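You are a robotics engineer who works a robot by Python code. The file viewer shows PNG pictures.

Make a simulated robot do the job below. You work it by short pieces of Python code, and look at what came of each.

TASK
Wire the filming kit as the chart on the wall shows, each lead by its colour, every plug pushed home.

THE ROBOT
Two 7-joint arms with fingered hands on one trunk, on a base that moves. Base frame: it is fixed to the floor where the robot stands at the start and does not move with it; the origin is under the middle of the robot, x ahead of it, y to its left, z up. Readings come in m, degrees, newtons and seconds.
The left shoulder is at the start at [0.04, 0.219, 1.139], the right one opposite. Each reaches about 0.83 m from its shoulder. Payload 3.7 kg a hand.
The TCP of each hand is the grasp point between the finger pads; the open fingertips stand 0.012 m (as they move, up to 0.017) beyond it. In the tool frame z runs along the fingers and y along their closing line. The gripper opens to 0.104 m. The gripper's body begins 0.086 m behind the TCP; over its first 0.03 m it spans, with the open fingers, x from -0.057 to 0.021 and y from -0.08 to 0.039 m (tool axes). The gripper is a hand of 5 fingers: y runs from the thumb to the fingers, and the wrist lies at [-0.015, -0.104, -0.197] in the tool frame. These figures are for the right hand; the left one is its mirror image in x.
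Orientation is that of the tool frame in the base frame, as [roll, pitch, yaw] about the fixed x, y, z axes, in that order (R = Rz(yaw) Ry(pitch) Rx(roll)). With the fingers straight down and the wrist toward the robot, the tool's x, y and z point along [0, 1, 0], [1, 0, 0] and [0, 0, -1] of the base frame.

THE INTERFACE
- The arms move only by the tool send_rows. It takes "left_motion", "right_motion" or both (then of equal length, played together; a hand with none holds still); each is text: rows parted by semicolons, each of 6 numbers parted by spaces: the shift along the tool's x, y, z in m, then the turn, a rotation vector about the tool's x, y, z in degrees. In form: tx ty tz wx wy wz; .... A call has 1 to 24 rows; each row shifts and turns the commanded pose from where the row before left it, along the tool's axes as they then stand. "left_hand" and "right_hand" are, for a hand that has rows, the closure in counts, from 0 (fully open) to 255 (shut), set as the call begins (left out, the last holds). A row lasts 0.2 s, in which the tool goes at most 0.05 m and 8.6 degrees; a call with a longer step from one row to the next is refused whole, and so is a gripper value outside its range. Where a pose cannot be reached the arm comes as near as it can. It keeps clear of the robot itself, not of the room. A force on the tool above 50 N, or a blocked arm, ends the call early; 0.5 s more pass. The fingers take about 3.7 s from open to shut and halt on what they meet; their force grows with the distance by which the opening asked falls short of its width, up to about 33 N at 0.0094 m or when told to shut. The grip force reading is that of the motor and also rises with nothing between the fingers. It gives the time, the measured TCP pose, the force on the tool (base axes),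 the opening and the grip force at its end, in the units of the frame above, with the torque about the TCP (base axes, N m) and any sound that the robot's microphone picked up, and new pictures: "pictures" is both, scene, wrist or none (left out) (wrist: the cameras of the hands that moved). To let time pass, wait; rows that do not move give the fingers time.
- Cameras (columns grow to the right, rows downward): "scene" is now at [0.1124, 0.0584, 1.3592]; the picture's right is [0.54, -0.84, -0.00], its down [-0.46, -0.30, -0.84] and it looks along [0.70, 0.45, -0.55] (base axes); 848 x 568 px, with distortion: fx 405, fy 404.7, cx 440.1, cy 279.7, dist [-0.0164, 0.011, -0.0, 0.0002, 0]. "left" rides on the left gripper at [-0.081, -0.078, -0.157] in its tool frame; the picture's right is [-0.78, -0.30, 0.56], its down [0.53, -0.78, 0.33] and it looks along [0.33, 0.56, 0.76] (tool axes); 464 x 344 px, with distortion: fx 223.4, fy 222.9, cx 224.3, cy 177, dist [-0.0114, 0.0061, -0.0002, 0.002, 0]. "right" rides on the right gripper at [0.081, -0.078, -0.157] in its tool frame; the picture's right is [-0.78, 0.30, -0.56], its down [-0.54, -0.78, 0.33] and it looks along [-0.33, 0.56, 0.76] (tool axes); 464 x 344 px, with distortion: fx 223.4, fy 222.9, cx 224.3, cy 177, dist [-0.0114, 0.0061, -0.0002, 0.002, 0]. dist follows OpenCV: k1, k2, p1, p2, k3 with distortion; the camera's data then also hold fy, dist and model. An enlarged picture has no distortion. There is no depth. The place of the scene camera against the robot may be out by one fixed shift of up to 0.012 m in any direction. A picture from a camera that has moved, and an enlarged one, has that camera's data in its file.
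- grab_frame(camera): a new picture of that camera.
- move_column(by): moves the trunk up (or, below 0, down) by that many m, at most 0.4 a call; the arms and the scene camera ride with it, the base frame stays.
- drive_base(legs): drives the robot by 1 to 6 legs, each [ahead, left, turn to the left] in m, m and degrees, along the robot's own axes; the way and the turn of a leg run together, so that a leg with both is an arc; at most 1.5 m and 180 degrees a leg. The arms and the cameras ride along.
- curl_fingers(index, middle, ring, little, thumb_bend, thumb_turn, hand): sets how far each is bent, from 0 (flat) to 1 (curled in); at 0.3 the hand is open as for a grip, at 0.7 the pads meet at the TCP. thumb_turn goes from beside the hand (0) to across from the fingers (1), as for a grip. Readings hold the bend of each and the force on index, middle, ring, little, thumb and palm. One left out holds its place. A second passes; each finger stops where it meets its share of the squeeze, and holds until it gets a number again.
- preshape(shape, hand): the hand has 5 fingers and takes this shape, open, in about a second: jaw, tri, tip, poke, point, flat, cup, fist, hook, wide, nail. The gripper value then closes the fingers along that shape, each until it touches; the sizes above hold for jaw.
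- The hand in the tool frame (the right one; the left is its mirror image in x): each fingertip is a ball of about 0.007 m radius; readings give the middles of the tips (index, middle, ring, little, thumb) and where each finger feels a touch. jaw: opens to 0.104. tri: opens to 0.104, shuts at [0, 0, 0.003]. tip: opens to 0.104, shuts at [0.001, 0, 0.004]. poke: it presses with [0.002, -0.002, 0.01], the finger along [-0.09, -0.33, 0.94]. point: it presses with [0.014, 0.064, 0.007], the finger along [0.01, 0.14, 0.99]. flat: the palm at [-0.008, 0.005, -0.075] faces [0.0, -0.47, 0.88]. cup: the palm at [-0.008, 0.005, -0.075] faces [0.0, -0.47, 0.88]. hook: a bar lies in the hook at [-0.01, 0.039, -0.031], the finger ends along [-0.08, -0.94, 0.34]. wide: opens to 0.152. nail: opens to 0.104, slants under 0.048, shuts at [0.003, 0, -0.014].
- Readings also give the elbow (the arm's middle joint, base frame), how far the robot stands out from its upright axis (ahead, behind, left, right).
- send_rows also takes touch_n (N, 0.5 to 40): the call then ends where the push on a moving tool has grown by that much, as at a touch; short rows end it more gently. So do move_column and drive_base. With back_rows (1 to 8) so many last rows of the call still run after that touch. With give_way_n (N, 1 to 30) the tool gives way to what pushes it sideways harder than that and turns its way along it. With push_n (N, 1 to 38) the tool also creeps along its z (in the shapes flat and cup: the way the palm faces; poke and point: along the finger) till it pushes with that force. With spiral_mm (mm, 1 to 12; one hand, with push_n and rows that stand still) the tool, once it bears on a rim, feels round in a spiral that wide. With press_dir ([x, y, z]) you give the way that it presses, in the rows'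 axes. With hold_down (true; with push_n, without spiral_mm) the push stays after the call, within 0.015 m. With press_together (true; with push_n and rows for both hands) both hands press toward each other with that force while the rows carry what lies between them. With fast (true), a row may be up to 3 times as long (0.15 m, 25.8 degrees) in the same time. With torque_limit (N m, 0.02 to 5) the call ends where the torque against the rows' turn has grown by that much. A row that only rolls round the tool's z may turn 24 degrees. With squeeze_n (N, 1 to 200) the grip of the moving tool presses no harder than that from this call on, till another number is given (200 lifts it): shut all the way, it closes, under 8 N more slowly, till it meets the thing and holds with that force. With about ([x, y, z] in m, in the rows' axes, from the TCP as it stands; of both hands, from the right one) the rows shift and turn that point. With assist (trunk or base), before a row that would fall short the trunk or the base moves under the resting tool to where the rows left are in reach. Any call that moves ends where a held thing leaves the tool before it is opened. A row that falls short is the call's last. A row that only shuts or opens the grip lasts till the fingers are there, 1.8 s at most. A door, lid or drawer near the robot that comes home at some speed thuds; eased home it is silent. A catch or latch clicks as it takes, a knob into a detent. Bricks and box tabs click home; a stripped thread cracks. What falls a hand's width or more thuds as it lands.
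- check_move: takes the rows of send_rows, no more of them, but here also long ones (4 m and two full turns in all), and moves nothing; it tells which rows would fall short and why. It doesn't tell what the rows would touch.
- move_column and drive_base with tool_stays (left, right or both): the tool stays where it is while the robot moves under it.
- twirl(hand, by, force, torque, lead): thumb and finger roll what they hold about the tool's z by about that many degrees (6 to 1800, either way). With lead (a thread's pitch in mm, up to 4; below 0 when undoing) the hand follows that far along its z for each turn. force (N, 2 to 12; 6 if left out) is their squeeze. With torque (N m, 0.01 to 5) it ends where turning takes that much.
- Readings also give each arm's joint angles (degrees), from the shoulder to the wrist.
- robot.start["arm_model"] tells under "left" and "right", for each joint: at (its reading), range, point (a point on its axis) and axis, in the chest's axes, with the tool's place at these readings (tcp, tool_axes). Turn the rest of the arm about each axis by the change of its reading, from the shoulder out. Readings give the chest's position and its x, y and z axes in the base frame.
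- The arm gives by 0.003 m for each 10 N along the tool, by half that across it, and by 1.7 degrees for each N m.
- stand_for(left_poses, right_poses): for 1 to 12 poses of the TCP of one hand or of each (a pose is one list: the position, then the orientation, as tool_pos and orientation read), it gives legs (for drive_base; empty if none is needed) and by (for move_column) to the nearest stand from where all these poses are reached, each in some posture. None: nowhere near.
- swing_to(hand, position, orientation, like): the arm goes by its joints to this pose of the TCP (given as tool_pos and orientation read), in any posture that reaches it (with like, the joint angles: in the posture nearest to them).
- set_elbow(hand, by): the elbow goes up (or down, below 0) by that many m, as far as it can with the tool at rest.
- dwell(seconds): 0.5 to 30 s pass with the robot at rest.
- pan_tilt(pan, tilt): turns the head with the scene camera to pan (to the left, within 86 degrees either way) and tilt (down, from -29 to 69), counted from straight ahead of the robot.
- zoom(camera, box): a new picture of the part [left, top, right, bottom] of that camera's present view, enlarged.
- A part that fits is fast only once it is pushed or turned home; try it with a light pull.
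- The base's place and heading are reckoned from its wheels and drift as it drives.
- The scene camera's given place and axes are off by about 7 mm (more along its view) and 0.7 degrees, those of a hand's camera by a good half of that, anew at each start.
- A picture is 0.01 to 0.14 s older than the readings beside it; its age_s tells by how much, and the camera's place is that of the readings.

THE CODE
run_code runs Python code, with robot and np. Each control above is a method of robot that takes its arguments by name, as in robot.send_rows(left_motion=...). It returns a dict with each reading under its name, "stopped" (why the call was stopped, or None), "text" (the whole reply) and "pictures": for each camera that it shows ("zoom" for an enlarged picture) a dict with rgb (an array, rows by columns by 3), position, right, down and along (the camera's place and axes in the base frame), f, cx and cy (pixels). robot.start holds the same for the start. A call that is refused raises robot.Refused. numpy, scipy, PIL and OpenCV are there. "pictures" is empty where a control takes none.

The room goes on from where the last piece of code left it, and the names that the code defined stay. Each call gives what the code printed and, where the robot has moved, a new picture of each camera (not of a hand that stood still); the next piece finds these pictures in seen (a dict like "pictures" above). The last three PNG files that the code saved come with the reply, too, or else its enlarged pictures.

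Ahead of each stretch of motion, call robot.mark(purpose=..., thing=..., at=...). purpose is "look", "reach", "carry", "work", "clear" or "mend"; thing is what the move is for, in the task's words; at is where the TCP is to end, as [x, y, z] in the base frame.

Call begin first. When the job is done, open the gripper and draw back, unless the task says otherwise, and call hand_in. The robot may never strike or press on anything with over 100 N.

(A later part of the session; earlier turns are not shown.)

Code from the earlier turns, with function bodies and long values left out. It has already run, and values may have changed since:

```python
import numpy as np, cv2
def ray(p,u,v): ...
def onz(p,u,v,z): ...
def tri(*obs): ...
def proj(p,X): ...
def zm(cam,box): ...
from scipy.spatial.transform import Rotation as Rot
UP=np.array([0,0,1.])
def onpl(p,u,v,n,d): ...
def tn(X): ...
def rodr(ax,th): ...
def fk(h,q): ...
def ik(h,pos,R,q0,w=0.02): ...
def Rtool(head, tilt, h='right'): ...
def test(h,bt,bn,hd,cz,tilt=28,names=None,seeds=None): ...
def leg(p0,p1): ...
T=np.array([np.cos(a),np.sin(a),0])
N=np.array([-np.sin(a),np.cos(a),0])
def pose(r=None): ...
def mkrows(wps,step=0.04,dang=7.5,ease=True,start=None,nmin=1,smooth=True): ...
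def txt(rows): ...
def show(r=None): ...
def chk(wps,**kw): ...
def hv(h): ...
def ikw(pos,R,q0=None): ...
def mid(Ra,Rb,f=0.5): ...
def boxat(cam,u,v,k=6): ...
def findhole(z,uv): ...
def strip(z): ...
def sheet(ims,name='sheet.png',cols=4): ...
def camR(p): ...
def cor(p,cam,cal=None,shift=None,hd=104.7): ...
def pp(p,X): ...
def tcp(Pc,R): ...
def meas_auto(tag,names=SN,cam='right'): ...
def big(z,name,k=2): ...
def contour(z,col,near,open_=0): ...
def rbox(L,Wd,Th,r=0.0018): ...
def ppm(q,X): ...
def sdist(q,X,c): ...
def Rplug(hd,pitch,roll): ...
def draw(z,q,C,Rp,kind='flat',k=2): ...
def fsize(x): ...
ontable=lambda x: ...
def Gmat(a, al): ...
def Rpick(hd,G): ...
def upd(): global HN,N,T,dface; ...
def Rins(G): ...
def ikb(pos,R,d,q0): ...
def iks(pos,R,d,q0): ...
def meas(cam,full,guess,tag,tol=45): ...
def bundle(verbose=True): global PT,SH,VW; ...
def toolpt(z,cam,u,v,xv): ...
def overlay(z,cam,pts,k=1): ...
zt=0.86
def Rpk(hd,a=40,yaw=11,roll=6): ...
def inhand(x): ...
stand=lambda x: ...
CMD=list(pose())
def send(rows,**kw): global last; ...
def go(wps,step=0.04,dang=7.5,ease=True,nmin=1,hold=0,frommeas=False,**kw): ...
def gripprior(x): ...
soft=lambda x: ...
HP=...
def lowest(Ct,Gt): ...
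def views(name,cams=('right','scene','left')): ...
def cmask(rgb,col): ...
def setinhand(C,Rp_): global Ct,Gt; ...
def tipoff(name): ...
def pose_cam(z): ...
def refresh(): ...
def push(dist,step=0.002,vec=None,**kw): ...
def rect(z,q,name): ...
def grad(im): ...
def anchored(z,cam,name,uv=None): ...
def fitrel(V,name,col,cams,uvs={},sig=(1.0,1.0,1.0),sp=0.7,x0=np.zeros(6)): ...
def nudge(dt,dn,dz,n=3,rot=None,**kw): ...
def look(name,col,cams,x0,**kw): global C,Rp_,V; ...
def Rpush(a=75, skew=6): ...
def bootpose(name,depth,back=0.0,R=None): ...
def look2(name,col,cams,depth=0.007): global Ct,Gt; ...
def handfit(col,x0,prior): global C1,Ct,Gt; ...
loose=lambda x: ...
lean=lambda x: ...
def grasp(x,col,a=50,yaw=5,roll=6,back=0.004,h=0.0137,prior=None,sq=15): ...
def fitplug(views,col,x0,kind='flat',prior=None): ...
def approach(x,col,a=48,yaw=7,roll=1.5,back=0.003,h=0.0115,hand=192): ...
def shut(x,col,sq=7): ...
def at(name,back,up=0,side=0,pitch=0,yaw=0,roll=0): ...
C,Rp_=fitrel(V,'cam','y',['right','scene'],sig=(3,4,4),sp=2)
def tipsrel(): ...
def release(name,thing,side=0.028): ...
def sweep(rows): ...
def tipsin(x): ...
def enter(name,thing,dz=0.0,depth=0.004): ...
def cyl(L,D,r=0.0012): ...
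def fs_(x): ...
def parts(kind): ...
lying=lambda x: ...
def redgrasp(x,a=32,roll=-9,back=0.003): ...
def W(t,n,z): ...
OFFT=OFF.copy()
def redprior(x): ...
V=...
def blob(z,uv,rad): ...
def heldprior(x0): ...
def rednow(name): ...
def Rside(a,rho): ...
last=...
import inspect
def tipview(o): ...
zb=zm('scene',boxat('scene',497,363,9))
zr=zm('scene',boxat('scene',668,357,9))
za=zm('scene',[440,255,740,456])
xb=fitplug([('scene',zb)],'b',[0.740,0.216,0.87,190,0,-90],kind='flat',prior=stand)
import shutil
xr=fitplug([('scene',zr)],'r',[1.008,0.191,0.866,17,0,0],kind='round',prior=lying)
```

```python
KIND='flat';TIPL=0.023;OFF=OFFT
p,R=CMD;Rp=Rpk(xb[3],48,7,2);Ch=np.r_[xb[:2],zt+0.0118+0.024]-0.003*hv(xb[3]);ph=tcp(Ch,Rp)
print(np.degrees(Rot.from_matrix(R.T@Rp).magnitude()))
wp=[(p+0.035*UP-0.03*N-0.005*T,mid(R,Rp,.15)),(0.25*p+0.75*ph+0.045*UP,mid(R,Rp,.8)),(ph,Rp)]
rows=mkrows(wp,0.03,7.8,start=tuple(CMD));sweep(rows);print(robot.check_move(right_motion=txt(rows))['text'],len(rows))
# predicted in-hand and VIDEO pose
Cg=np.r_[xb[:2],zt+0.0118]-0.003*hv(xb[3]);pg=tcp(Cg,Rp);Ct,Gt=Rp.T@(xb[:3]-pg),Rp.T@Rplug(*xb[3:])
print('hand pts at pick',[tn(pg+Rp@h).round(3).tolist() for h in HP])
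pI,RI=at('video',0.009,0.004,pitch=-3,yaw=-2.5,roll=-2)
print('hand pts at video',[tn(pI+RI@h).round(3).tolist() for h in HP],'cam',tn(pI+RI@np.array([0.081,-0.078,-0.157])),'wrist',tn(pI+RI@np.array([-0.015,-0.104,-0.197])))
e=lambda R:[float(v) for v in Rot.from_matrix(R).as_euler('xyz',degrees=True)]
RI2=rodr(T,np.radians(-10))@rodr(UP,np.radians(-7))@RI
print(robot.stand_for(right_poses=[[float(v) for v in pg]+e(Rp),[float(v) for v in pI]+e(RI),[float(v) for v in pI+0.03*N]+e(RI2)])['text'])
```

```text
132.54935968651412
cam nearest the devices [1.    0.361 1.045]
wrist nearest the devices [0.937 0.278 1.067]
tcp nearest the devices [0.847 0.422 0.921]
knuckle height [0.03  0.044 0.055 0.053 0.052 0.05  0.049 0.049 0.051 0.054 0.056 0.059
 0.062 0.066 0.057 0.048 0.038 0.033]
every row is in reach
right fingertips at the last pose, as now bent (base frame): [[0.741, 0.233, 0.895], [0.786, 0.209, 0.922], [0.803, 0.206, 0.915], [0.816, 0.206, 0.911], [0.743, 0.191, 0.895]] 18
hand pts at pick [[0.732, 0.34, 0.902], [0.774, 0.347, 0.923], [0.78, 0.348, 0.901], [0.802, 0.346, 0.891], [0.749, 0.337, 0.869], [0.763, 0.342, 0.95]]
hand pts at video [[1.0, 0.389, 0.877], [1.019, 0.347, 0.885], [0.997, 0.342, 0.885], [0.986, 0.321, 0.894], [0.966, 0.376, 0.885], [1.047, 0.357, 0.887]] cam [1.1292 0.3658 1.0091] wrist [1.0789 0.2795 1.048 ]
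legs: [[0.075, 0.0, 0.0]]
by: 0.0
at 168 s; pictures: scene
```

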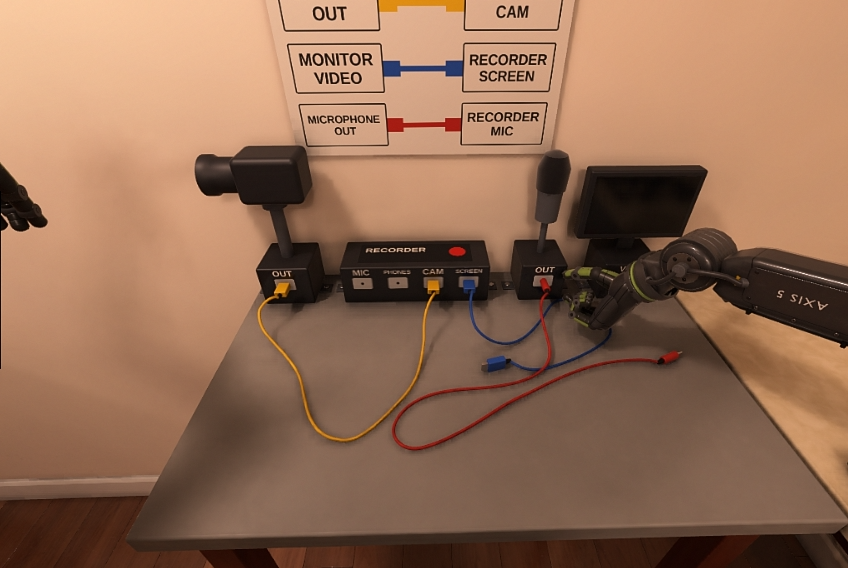

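```python
def chain(poses):
    p,R=CMD;rows=[]
    for q,Q in poses:
        rows.append(np.r_[R.T@(q-p),Rot.from_matrix(R.T@Q).as_rotvec(degrees=True)]);p,R=q,Q
    return robot.check_move(right_motion=txt(rows))['text']
base=wp+[(pg,Rp),(pg+0.04*UP,mid(Rp,RI,.06)),(0.4*pg+0.6*pI+0.055*UP,mid(Rp,RI,.7)),(pI-0.012*N+0.025*UP,RI),(pI,RI)]
for d,a,b in [(0.024,-6,-3),(0.03,-10,-7),(0.03,-14,-10),(0.05,-6,-3)]:
    Q=rodr(T,np.radians(a))@rodr(UP,np.radians(b))@RI
    print(d,a,b,chain(base+[(pI+0.013*N,RI),(pI+d*N,Q)]).split('\n')[:3])
    ch=np.array(last['chest position']);A=np.array(last['chest axes'])
    sh=ch+A.T@np.array(robot.start['arm_model']['right']['joints'][1]['point']) if 'joints' in robot.start['arm_model']['right'] else None
    if sh is not None: print('  shoulder-wrist',np.linalg.norm(pI+d*N+Q@np.array([-0.015,-0.104,-0.197])-sh))
print(robot.start['arm_model']['right'])
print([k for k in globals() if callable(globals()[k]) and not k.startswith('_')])
```

```text
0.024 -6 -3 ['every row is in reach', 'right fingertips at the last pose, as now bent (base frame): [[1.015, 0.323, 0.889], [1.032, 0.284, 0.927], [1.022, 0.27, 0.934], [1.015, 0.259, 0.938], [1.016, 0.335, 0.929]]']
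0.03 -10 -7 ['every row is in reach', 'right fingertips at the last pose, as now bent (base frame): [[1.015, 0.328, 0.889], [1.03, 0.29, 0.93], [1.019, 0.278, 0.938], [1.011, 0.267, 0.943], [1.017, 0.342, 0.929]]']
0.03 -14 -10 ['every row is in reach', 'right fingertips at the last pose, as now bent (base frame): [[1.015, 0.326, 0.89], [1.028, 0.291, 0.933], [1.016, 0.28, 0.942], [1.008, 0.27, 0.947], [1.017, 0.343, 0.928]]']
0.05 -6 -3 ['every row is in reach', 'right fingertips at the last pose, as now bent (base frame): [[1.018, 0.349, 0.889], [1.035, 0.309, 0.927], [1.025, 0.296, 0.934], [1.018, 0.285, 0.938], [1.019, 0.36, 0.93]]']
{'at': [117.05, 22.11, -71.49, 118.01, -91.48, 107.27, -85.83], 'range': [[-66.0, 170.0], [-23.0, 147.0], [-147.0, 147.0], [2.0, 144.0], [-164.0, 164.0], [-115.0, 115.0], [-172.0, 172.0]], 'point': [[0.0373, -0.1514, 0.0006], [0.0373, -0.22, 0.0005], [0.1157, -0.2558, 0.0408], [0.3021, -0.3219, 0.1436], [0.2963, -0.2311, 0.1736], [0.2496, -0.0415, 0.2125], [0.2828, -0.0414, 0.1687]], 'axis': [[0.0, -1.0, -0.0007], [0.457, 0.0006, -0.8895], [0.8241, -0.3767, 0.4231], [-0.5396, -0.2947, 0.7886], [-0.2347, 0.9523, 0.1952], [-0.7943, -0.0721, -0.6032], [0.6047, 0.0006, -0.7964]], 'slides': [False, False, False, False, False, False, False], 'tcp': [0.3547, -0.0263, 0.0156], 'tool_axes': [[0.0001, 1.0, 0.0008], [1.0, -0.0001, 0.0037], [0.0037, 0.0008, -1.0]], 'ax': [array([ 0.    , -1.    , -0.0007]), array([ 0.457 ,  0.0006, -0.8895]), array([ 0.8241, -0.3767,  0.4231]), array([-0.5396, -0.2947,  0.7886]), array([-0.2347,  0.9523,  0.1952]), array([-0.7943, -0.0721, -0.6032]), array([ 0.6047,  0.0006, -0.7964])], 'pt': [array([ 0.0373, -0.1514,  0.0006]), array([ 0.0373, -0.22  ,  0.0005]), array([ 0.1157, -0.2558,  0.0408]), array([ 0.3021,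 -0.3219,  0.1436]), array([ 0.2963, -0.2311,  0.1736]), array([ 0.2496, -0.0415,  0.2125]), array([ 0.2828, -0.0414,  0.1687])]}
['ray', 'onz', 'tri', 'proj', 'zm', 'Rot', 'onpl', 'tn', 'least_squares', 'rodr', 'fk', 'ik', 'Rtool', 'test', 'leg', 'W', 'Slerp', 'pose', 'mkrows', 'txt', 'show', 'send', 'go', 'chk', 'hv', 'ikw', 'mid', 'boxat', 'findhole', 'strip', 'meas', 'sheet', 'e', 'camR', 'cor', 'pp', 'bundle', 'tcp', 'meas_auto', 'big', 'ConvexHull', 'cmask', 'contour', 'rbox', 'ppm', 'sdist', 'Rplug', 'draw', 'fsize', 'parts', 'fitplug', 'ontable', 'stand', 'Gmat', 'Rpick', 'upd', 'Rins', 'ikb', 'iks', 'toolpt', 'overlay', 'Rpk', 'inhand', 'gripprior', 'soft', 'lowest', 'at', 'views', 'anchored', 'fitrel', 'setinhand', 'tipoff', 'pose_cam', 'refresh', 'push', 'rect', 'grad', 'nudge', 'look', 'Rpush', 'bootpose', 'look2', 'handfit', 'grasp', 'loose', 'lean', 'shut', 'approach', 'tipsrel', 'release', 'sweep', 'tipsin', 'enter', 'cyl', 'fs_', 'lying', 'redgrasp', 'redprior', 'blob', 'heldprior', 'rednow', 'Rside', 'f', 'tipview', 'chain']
at 168 s; pictures: scene
```

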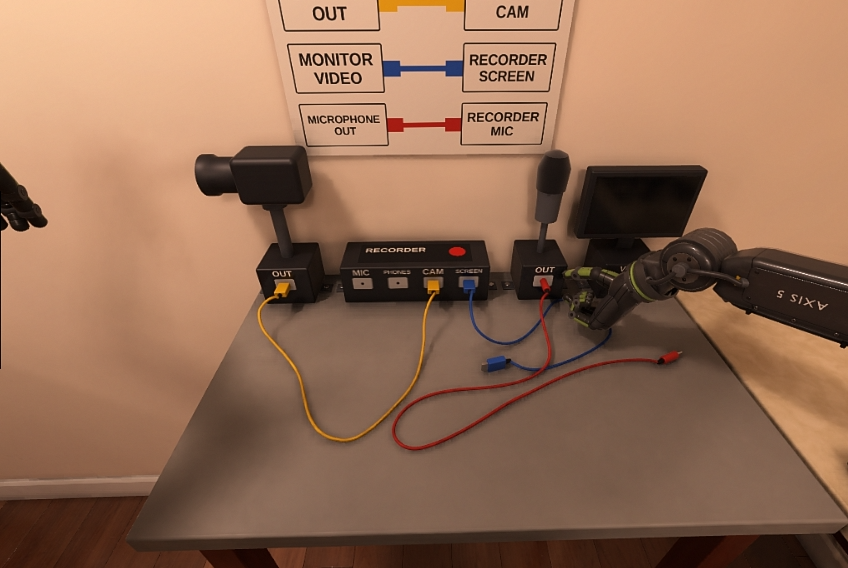

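```python
robot.mark(purpose='reach',thing='blue plug',at=[float(v) for v in pg])
send(rows,right_hand=197)
x=handfit('b',xb,stand);print(tipsin(x))
```

```text
t 171.6 stopped None | pos [0.7458, 0.211, 0.8975] ori [176.8, -48.2, -175.7] | F [0.0, 0.0, -0.1] M [-0.01, 0.0, -0.03]
  gap 0.0243 grip 0.0 ff [0.1, 0.0, 0.0, 0.1, 0.0, 0.0] q [91.7, 87.9, -110.7, 116.4, -93.3, 13.8, -126.0]
  tips [-0.0001, 0.0196, 0.0038] [-0.0001, -0.0202, 0.0031]
  * right joints allow a turn about the tool's z of: [0.0, 0.0]
  meas-cmd (t,n,z mm) [ 0.5 -2.2 -0.3] deg [ 0.1  0.3 -0.2]
fit [  0.7411   0.214    0.87   189.091   -0.0061 -89.9992] cost 102.3 n 167
tips in plug frame (idx,thumb) [[-0.0045, -0.0277, -0.0166], [-0.0, -0.0268, 0.0229]]
plug centre in tool [-0.0187  0.0016  0.0237] axis [ 0.667  -0.1246  0.7345] normal [-0.0568 -0.9916 -0.1165]
[[-0.0045 -0.0277 -0.0166]
 [-0.     -0.0268  0.0229]]
at 172 s; pictures: scene, right, fit0.png
```

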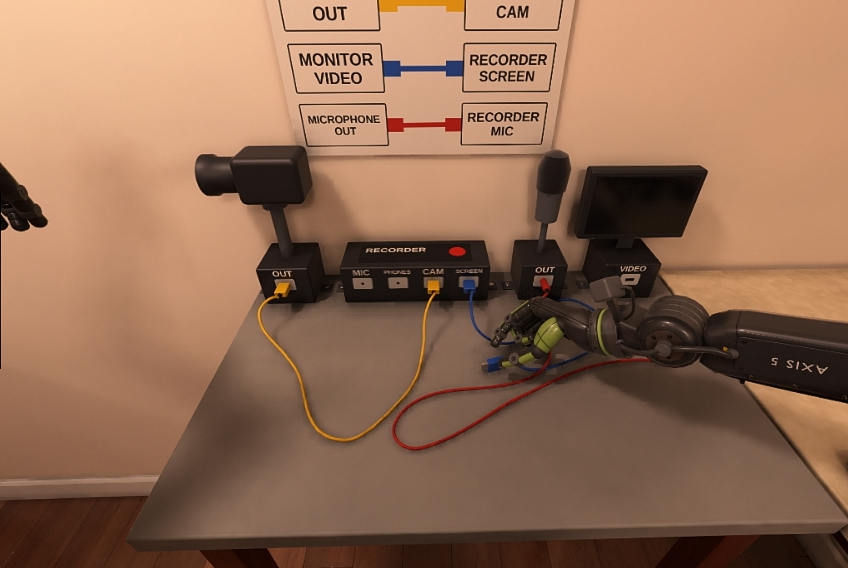

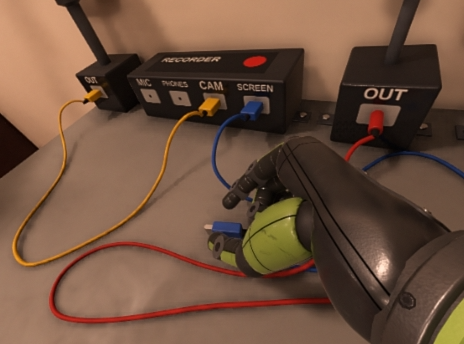

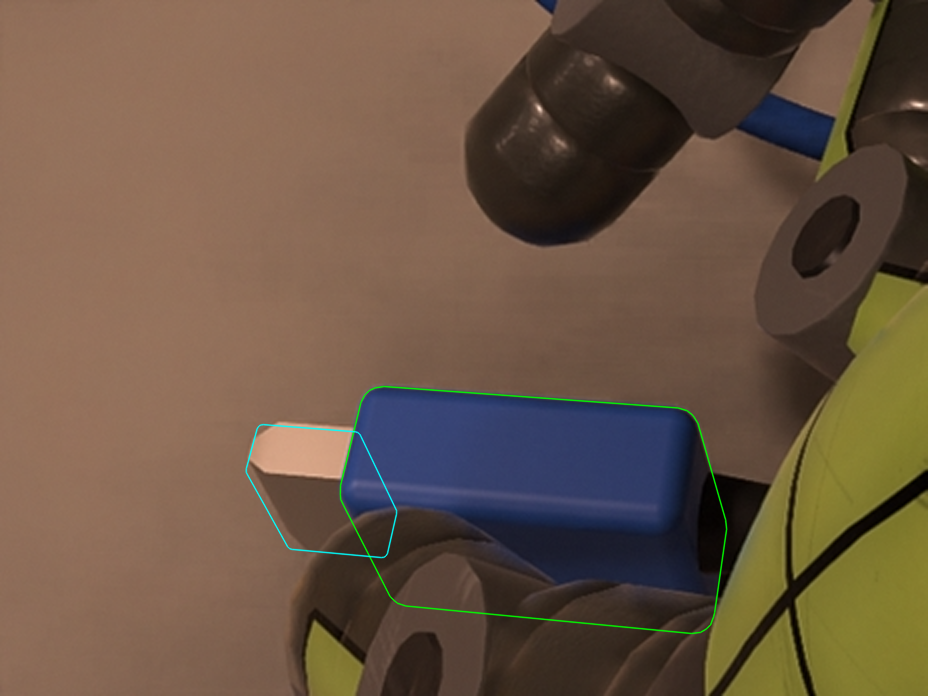

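```python
zv=zm('scene',boxat('scene',630,278,9));big(zv,'vid.png',1)
x=approach(x,'b',48,7,2,back=0.003,h=0.0113,hand=197);print(tipsin(x))
```

```text
t 173.2 stopped None | pos [0.7464, 0.2138, 0.8712] ori [177.1, -48.2, -175.9] | F [-0.7, 1.0, 1.4] M [-0.01, 0.0, -0.05]
  gap 0.0243 grip 0.0 ff [0.0, 0.0, 0.0, 0.2, 1.6, 0.0] q [88.3, 85.8, -112.4, 113.8, -93.9, 8.8, -126.9]
  tips [-0.0001, 0.0196, 0.0038] [0.0005, -0.02, 0.0038]
  * right_touch: [-, -, -, -, [-0.004, -0.0208, 0.0115]]
  * right joints allow a turn about the tool's z of: [0.0, 0.0]
  meas-cmd (t,n,z mm) [ 0.4 -1.2 -0.4] deg [-0.   0.2 -0.4]
fit [  0.7385   0.2146   0.8696 189.5064  -0.     -90.7732] cost 53.3 n 197
tips in plug frame (idx,thumb) [[-0.0061, -0.0011, -0.0188], [-0.0005, -0.0006, 0.0204]]
plug centre in tool [0.0018 0.0001 0.0069] axis [ 0.6642 -0.1326  0.7357] normal [-0.0721 -0.9909 -0.1136]
[[-0.0061 -0.0011 -0.0188]
 [-0.0005 -0.0006  0.0204]]
at 173 s; pictures: scene, right, vid.png, fit0.png
```

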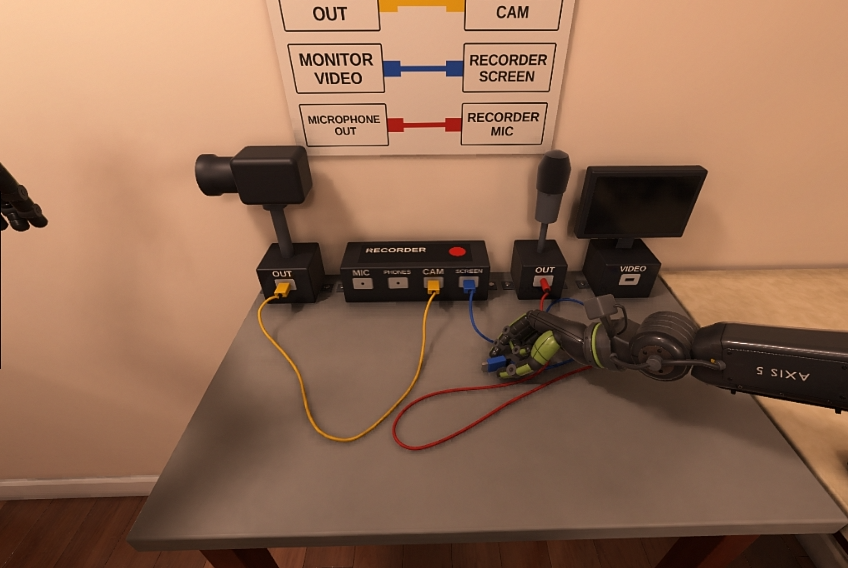

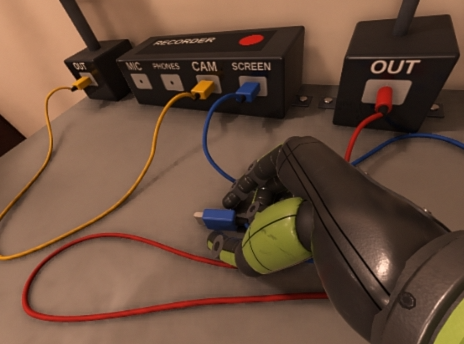

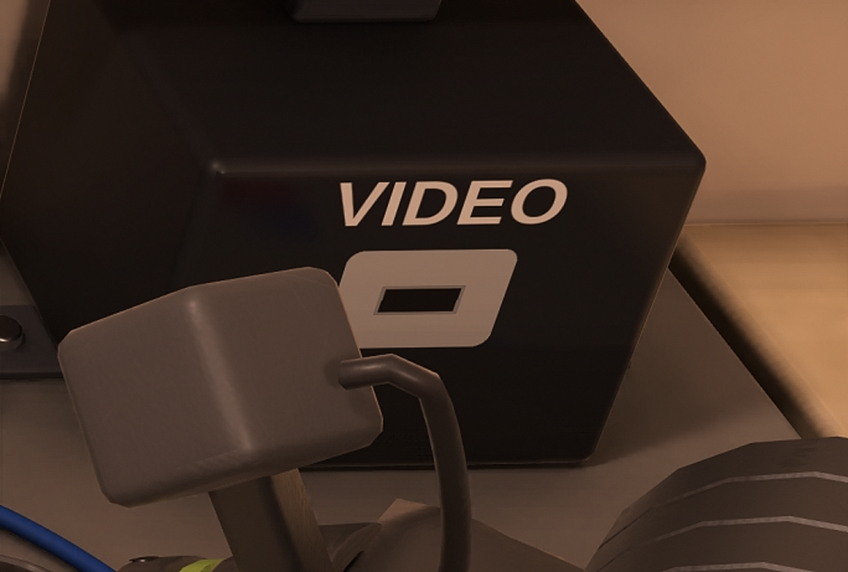

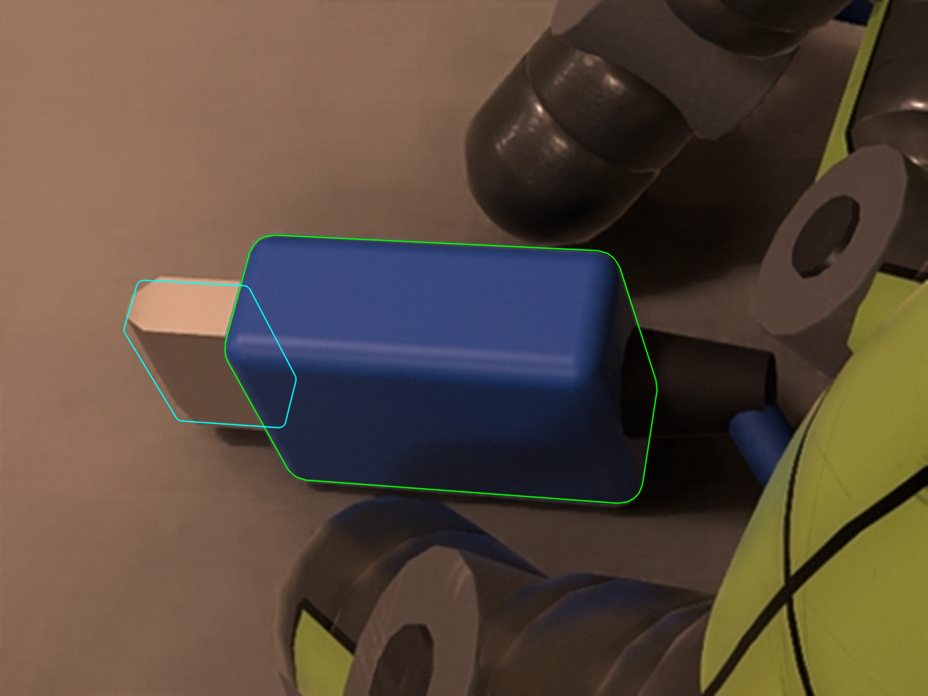

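```python
p,R=CMD
send([np.r_[R.T@(0.0013*UP),0,0,0],np.zeros(6)],right_hand=255,squeeze_n=7.5)
x0=np.array(x)
x=handfit('b',x,lambda x:list(gripprior(x))+[(x[2]-x0[2])/0.001,(x[4]-x0[4])/1.0,(x[5]-x0[5])/3]);print('clearance',lowest(Ct,Gt))
big(zm('scene',boxat('scene',520,360,7)),'a.png',1)
```

```text
t 174.0 stopped None | pos [0.7455, 0.2147, 0.8728] ori [177.1, -48.1, -175.9] | F [-0.1, 0.1, 1.2] M [0.03, 0.02, 0.03]
  gap 0.0057 grip 2.8 ff [1.4, 0.1, 0.0, 0.0, 1.5, 0.1] q [88.3, 85.9, -112.3, 114.1, -95.0, 9.0, -125.8]
  tips [0.0008, 0.0103, 0.0054] [0.0007, -0.0141, 0.0027]
  * right_touch: [[0.0011, 0.0036, 0.0038], -, -, -, [-0.0001, -0.0093, 0.0055]]
  * right joints allow a turn about the tool's z of: [0.0, 0.0]
  meas-cmd (t,n,z mm) [-0.6 -0.4 -0.1] deg [-0.   0.1 -0.4]
fit [  0.7409   0.2109   0.8713 190.2173   0.2139 -91.6623] cost 128.1 n 208
tips in plug frame (idx,thumb) [[-0.0024, 0.0017, -0.0121], [-0.0009, 0.0001, 0.0124]]
plug centre in tool [ 0.0025 -0.002   0.0047] axis [ 0.667  -0.1446  0.7309] normal [-0.093  -0.9895 -0.1108]
clearance [0.0056 0.0108 0.0126 0.0207 0.0147 0.0113]
at 174 s; pictures: scene, right, fit0.png, a.png
```

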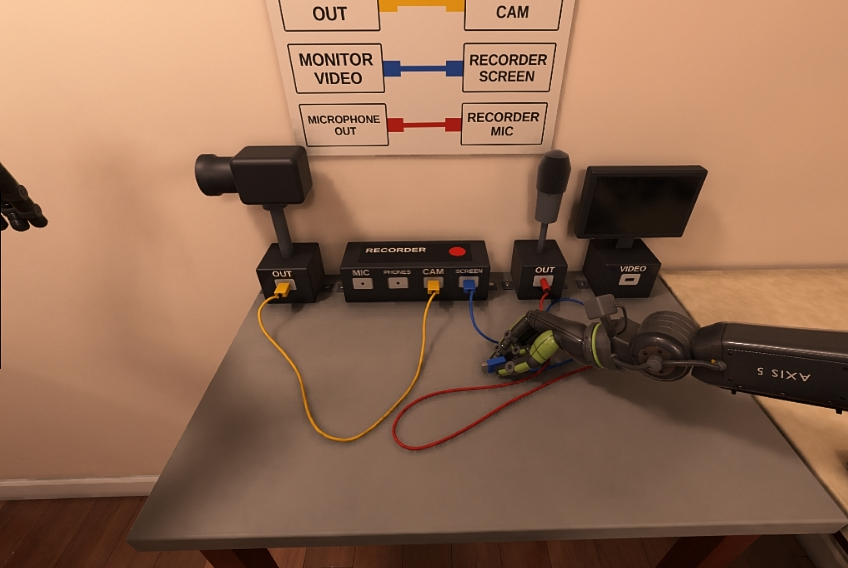

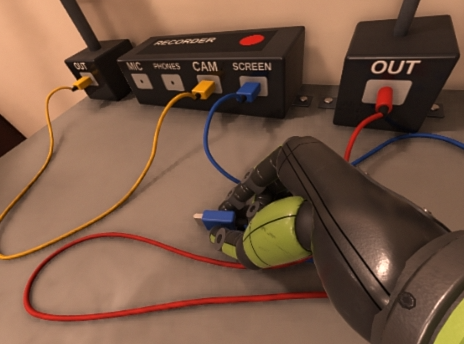

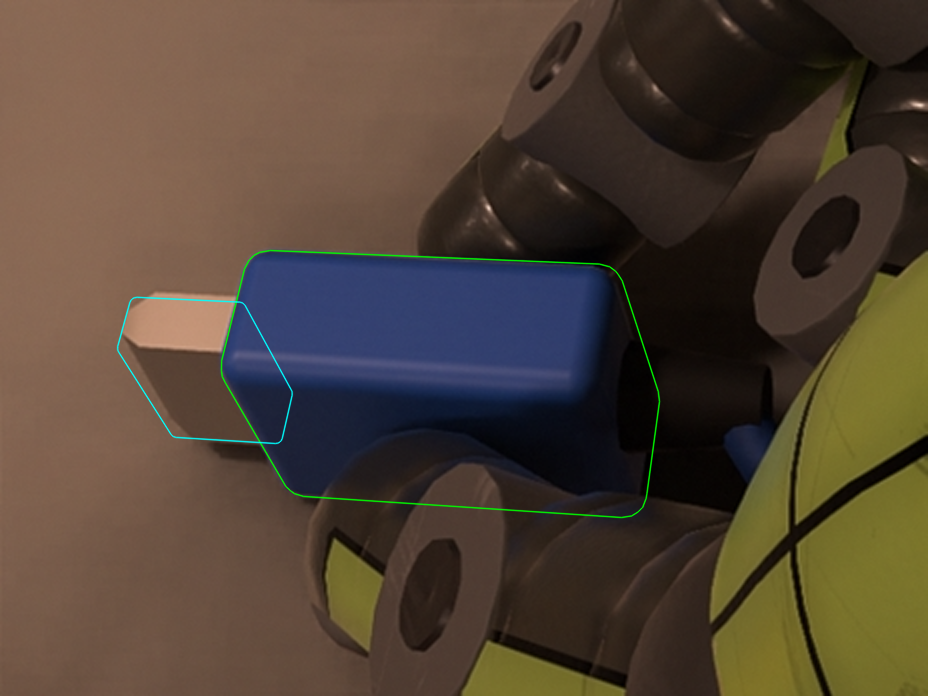

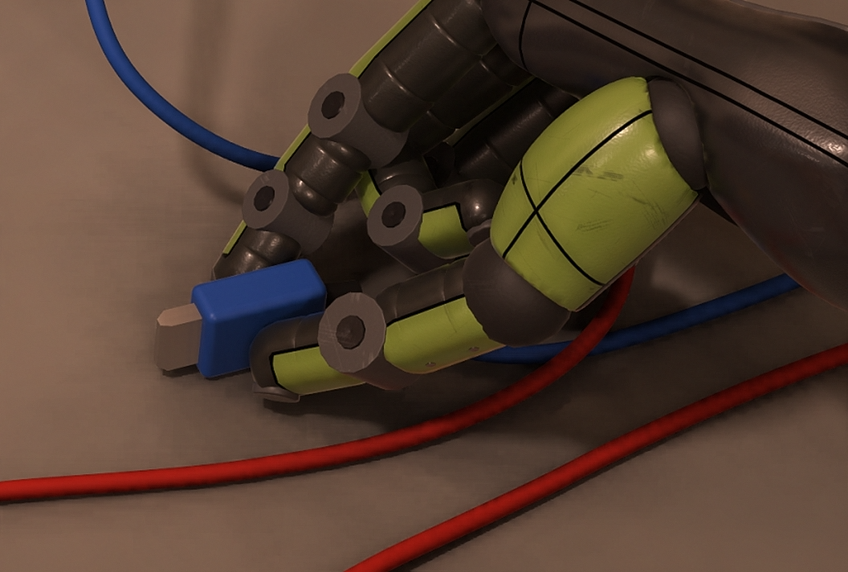

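```python
p,R=CMD
pI,RI=at('video',0.009,0.004,pitch=-3.5,yaw=-2.5,roll=-2)
wp=[(p+0.04*UP+0.005*T,mid(R,RI,.06)),(0.4*p+0.6*pI+0.055*UP-0.015*N,mid(R,RI,.7)),(pI-0.018*N+0.025*UP,RI)]
rows=mkrows(wp,0.024,7.5,start=tuple(CMD));print(len(rows));sweep(rows);c=robot.check_move(right_motion=txt(rows))['text'];print(c)
assert c.startswith('every') and len(rows)<24
robot.mark(purpose='carry',thing='blue plug to MONITOR VIDEO',at=[float(v) for v in pI])
send([np.zeros(6)]+rows,right_hand=255,squeeze_n=10)
refresh();o=views('video',('right','scene'))
```

```text
20
cam nearest the devices [1.138 0.347 1.038]
wrist nearest the devices [1.08  0.266 1.073]
tcp nearest the devices [0.969 0.402 0.934]
knuckle height [0.018 0.038 0.042 0.04  0.039 0.038 0.038 0.038 0.038 0.038 0.039 0.042
 0.045 0.049 0.049 0.049 0.047 0.044 0.042 0.041]
every row is in reach
right fingertips at the last pose, as now bent (base frame): [[1.007, 0.287, 0.922], [1.027, 0.242, 0.946], [1.018, 0.228, 0.952], [1.013, 0.216, 0.956], [1.008, 0.291, 0.946]]
t 178.7 stopped None | pos [1.0091, 0.2851, 0.9333] ori [-100.1, 6.0, 32.4] | F [0.3, 0.5, -0.4] M [-0.03, 0.02, -0.02]
  gap 0.0002 grip 4.4 ff [5.8, 0.0, 0.1, 0.0, 5.7, 0.0] q [91.0, 97.4, -97.6, 86.4, -58.8, 50.1, -39.5]
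  tips [0.0025, 0.0079, 0.0058] [-0.001, -0.0137, 0.0041]
  * right_touch: [[0.0003, 0.0025, 0.0053], -, -, -, [0.0, -0.0081, 0.0045]]
  * right joints allow a turn about the tool's z of: [280.0, -70.0]
  meas-cmd (t,n,z mm) [ 0.1 -1.6 -0.8] deg [ 0.3  0.  -0.2]
at 179 s; pictures: scene, right, v_right.png, v_scene.png
```

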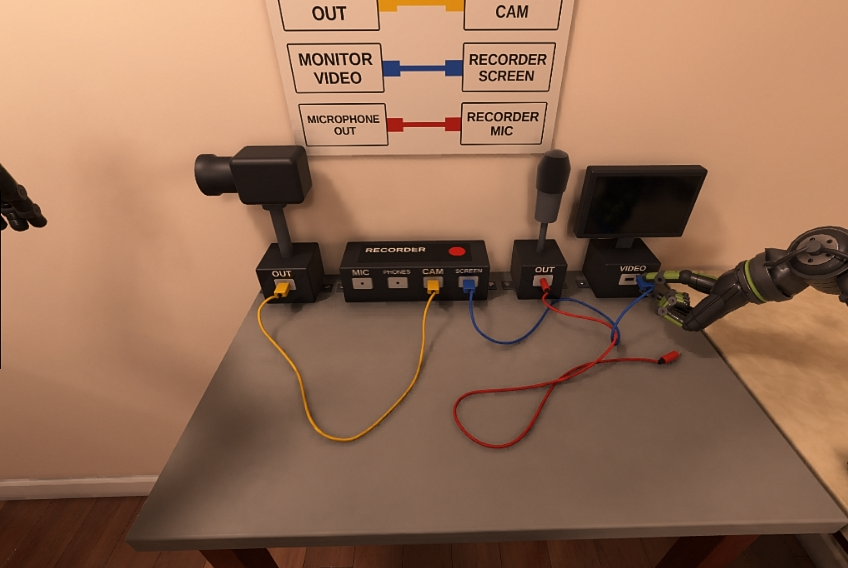

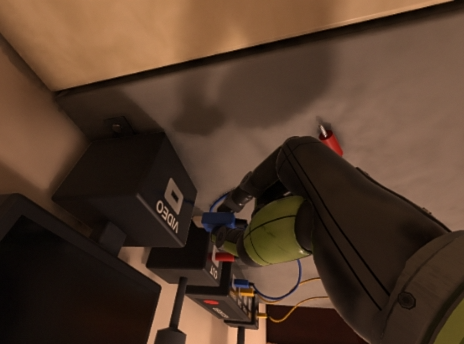

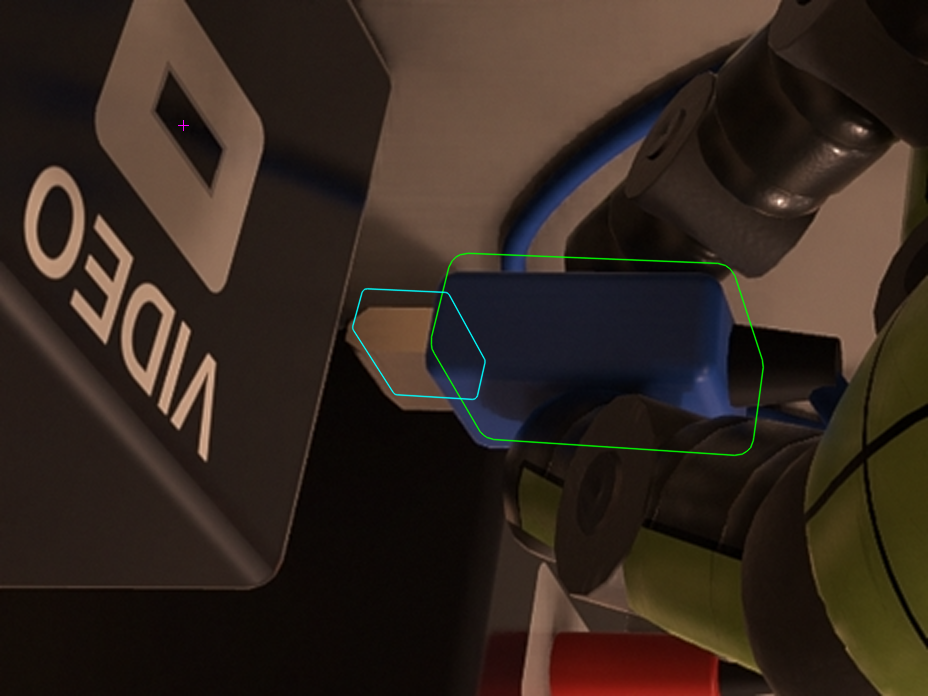

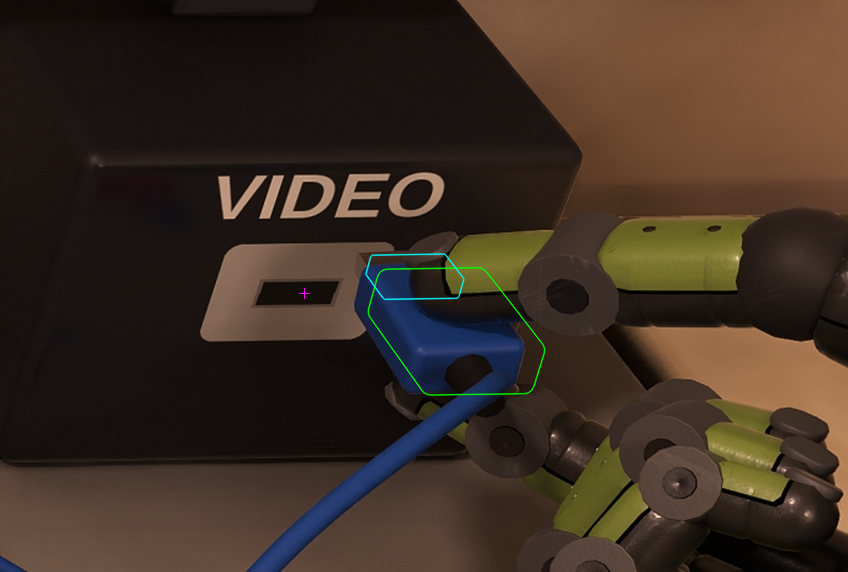

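```python
def look3(name,col,cams=('right','scene'),x0=[0]*6,kr=4.0,**kw):
    global V,C,Rp_
    p,R=pose();Cc=(PT[name]+p+R@Ct)/2;V={}
    for cam in cams:
        full=robot.grab_frame(camera=cam)['pictures'][cam];u,v=proj(cor(full,cam),Cc)[0]
        V[cam]=zm(cam,boxat(cam,u,v,9 if cam=='scene' else kr))
    C,Rp_=fitrel(V,name,col,cams,x0=x0,**{**dict(sig=(4,5,5),sp=2.5),**kw})
look3('video','b');tipsrel()
big(zm('scene',[500,260,700,394]),'a.png',1)
```

```text
right plate offset mm -0.875 -0.25
scene plate offset mm -1.5 0.125
shift from dead reckoning [-1.1  1.3 -0.   2.6 -4.  -1. ] | tip-socket (t,n,z mm) [ -1.  -27.7  29.1] centre [ -2.5 -50.6  29.4] | yaw,pitch,roll [-3.8 -0.6 -5.7]
tips rel plug [[-0.0023, 0.0002, -0.0099], [-0.0018, 0.0003, 0.012]]
at 179 s; pictures: f_right.png, f_scene.png, a.png
```

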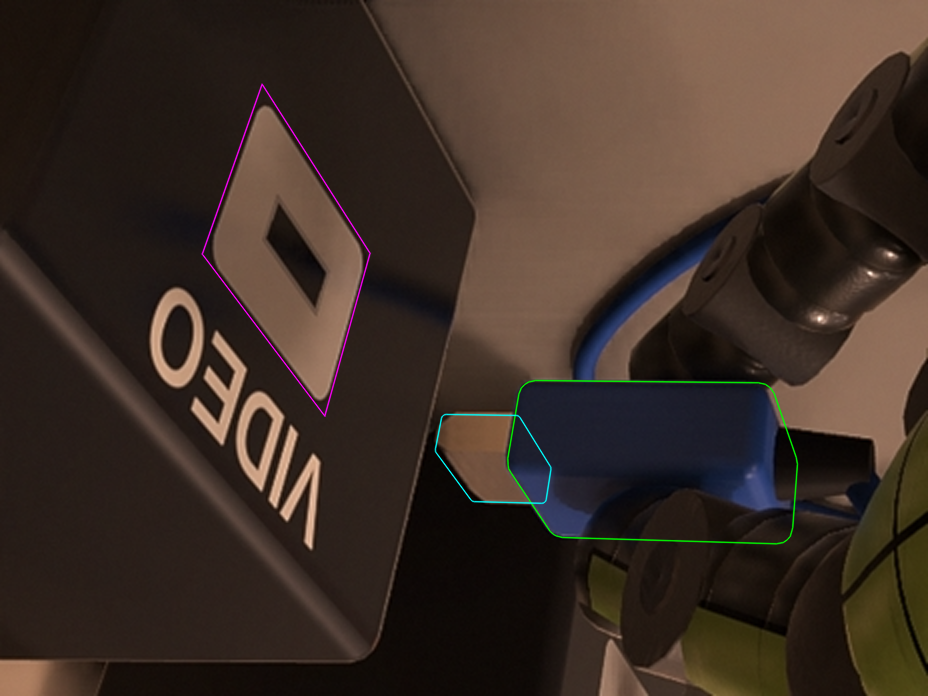

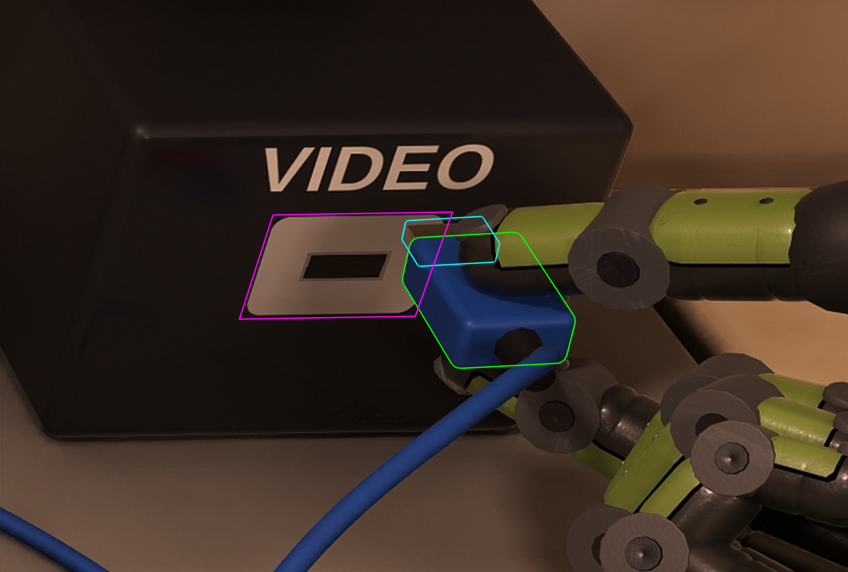

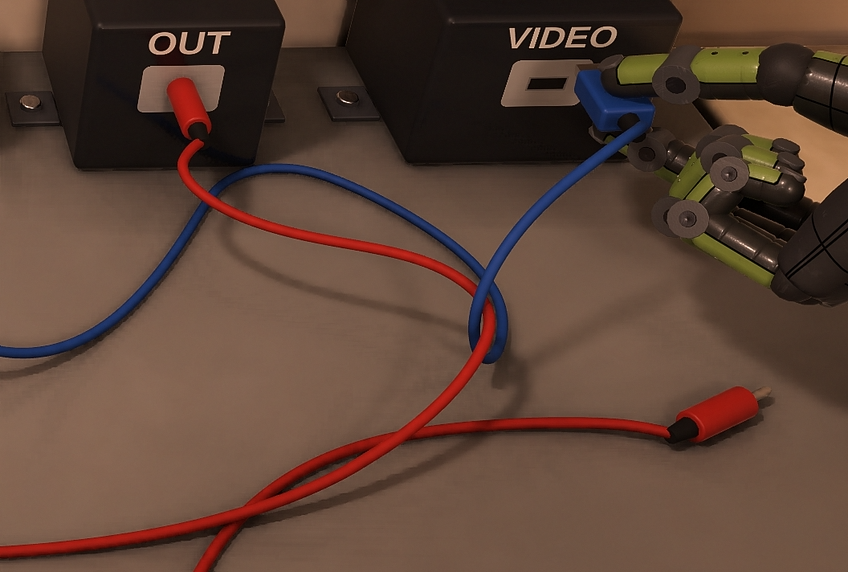

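```python
setinhand(C,Rp_)
pI,RI=at('video',0.007,0.001,pitch=-2.5,yaw=-2.5,roll=-1.5)
print([round(float((pI+RI@h)[2]-zt),4) for h in HP])
assert min((pI+RI@h)[2]-zt for h in HP)>0.005
go([(pI,RI)],step=0.011,dang=3)
refresh();look3('video','b',kr=4.5,sig=(3,4,4),sp=2);tipsrel()
```

```text
[0.0111, 0.0192, 0.0224, 0.0327, 0.0229, 0.0175]
t 180.3 stopped None | pos [1.0128, 0.3037, 0.9046] ori [-98.5, 10.4, 33.5] | F [-0.1, -0.5, -1.2] M [-0.02, -0.02, -0.01]
  gap 0.0002 grip 4.0 ff [5.9, 0.0, 0.0, 0.1, 5.7, 0.0] q [88.5, 91.9, -102.2, 76.6, -44.9, 49.3, -50.7]
  tips [0.0025, 0.0079, 0.0058] [-0.001, -0.0137, 0.0041]
  * right_touch: [[0.001, 0.0039, 0.0054], -, -, -, [-0.0004, -0.0079, 0.0036]]
  * right joints allow a turn about the tool's z of: [70.0, -40.0]
  meas-cmd (t,n,z mm) [ 0.4 -1.4 -1.1] deg [ 0.2 -0.1 -0.3]
right plate offset mm 1.375 0.125
scene plate offset mm -1.375 0.125
shift from dead reckoning [-1.  -0.8  0.7  0.2 -0.6  1.3] | tip-socket (t,n,z mm) [-0.2 -9.6  0.1] centre [ -0.8 -32.5   1. ] | yaw,pitch,roll [-1.5 -2.1 -2. ]
tips rel plug [[-0.0015, -0.0006, -0.0106], [-0.0008, -0.0007, 0.0113]]
at 180 s; pictures: scene, right, f_right.png, f_scene.png
```

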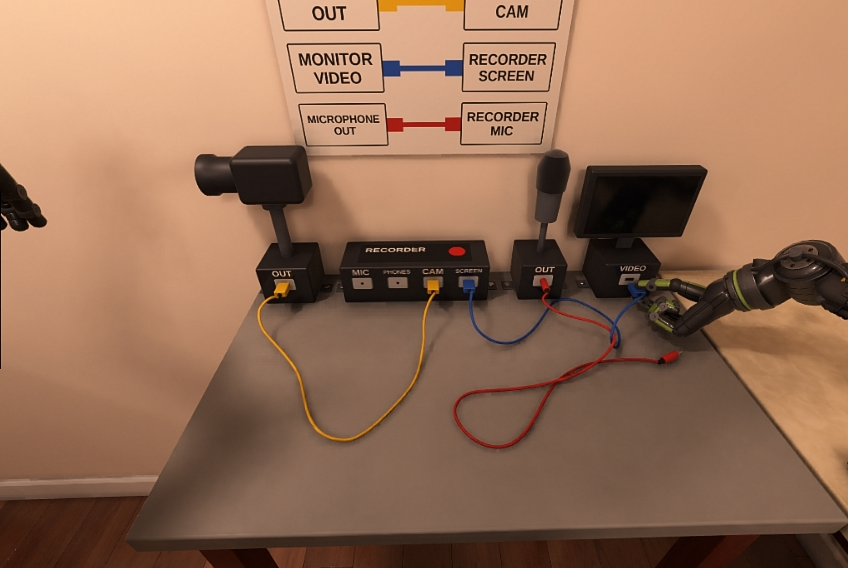

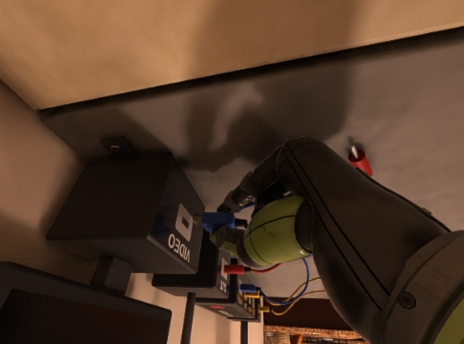

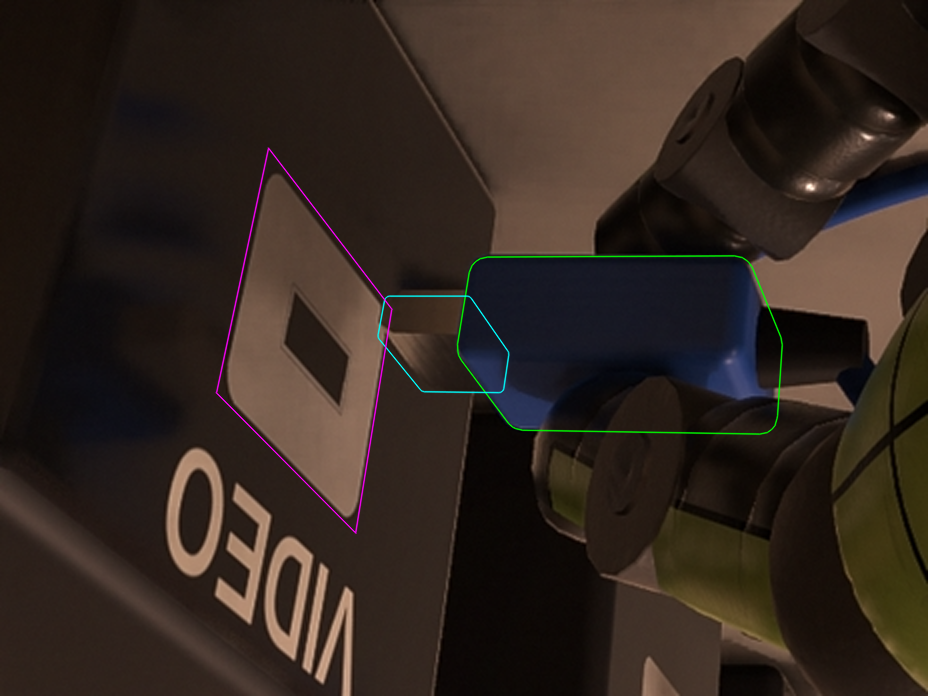

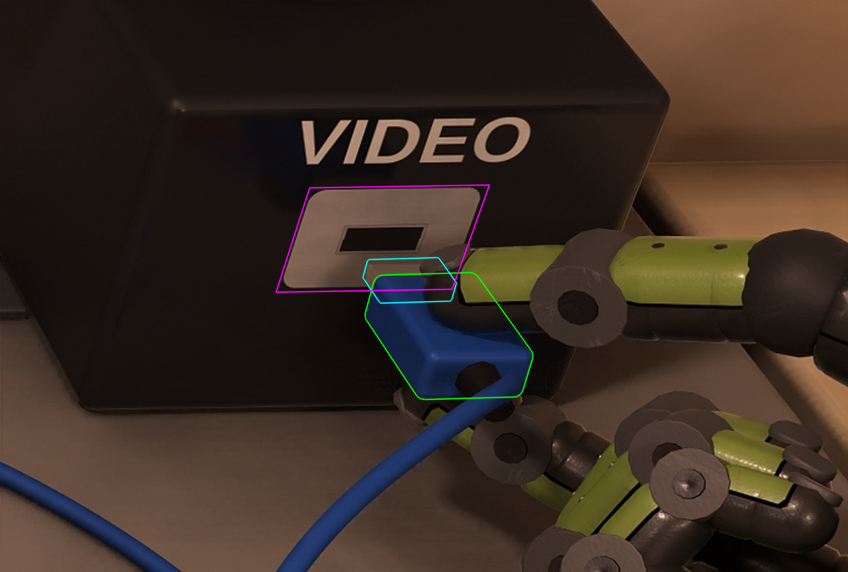

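```python
enter('video','blue plug into MONITOR VIDEO',dz=0.0002,depth=0.0045)
print(tn(np.array(last['right_contact_force'])))
look2('video','b',['right','scene'],0.004)
```

```text
t 182.3 stopped stopped in row 6 (right hand): the force on the tool changed by as much as was asked; the commanded pose now lies on the row's line, as far along as the tool got | pos [1.0146, 0.3146, 0.905] ori [-98.6, 10.6, 33.6] | F [-0.4, -1.4, 0.2] M [0.0, -0.03, 0.04]
  gap 0.0002 grip 6.9 ff [8.8, 0.0, 0.1, 0.1, 8.4, 0.0] q [88.1, 89.7, -101.9, 73.3, -43.9, 50.3, -51.6]
  tips [0.0013, 0.0071, 0.0042] [-0.001, -0.0137, 0.0041]
  * right_touch: [[-0.0001, 0.0035, 0.0048], -, -, -, [0.0, -0.0061, 0.0041]]
  * right joints allow a turn about the tool's z of: [60.0, -50.0]
  * stopped in row 6 (right hand): the force on the tool changed by as much as was asked; the commanded pose now lies on the row's line, as far along as the tool got
  meas-cmd (t,n,z mm) [ 0.7 -4.4 -0.8] deg [ 0.   0.  -0.2]
[-0.2353 -1.4369  0.2   ]
right plate offset mm -3.375 -1.75
scene plate offset mm -1.375 0.25
shift from dead reckoning [-0.4 -3.6  1.2 -3.9 -2.9 -5.4] | tip-socket (t,n,z mm) [ 1.8  0.2 -0.3] centre [ -0.4 -22.6   1.2] | yaw,pitch,roll [-5.5 -3.8 -3.1]
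[[-0.0035, 0.0, -0.0099], [-0.0016, -0.0, 0.0109]]
at 182 s; pictures: scene, right, f_right.png, f_scene.png
```

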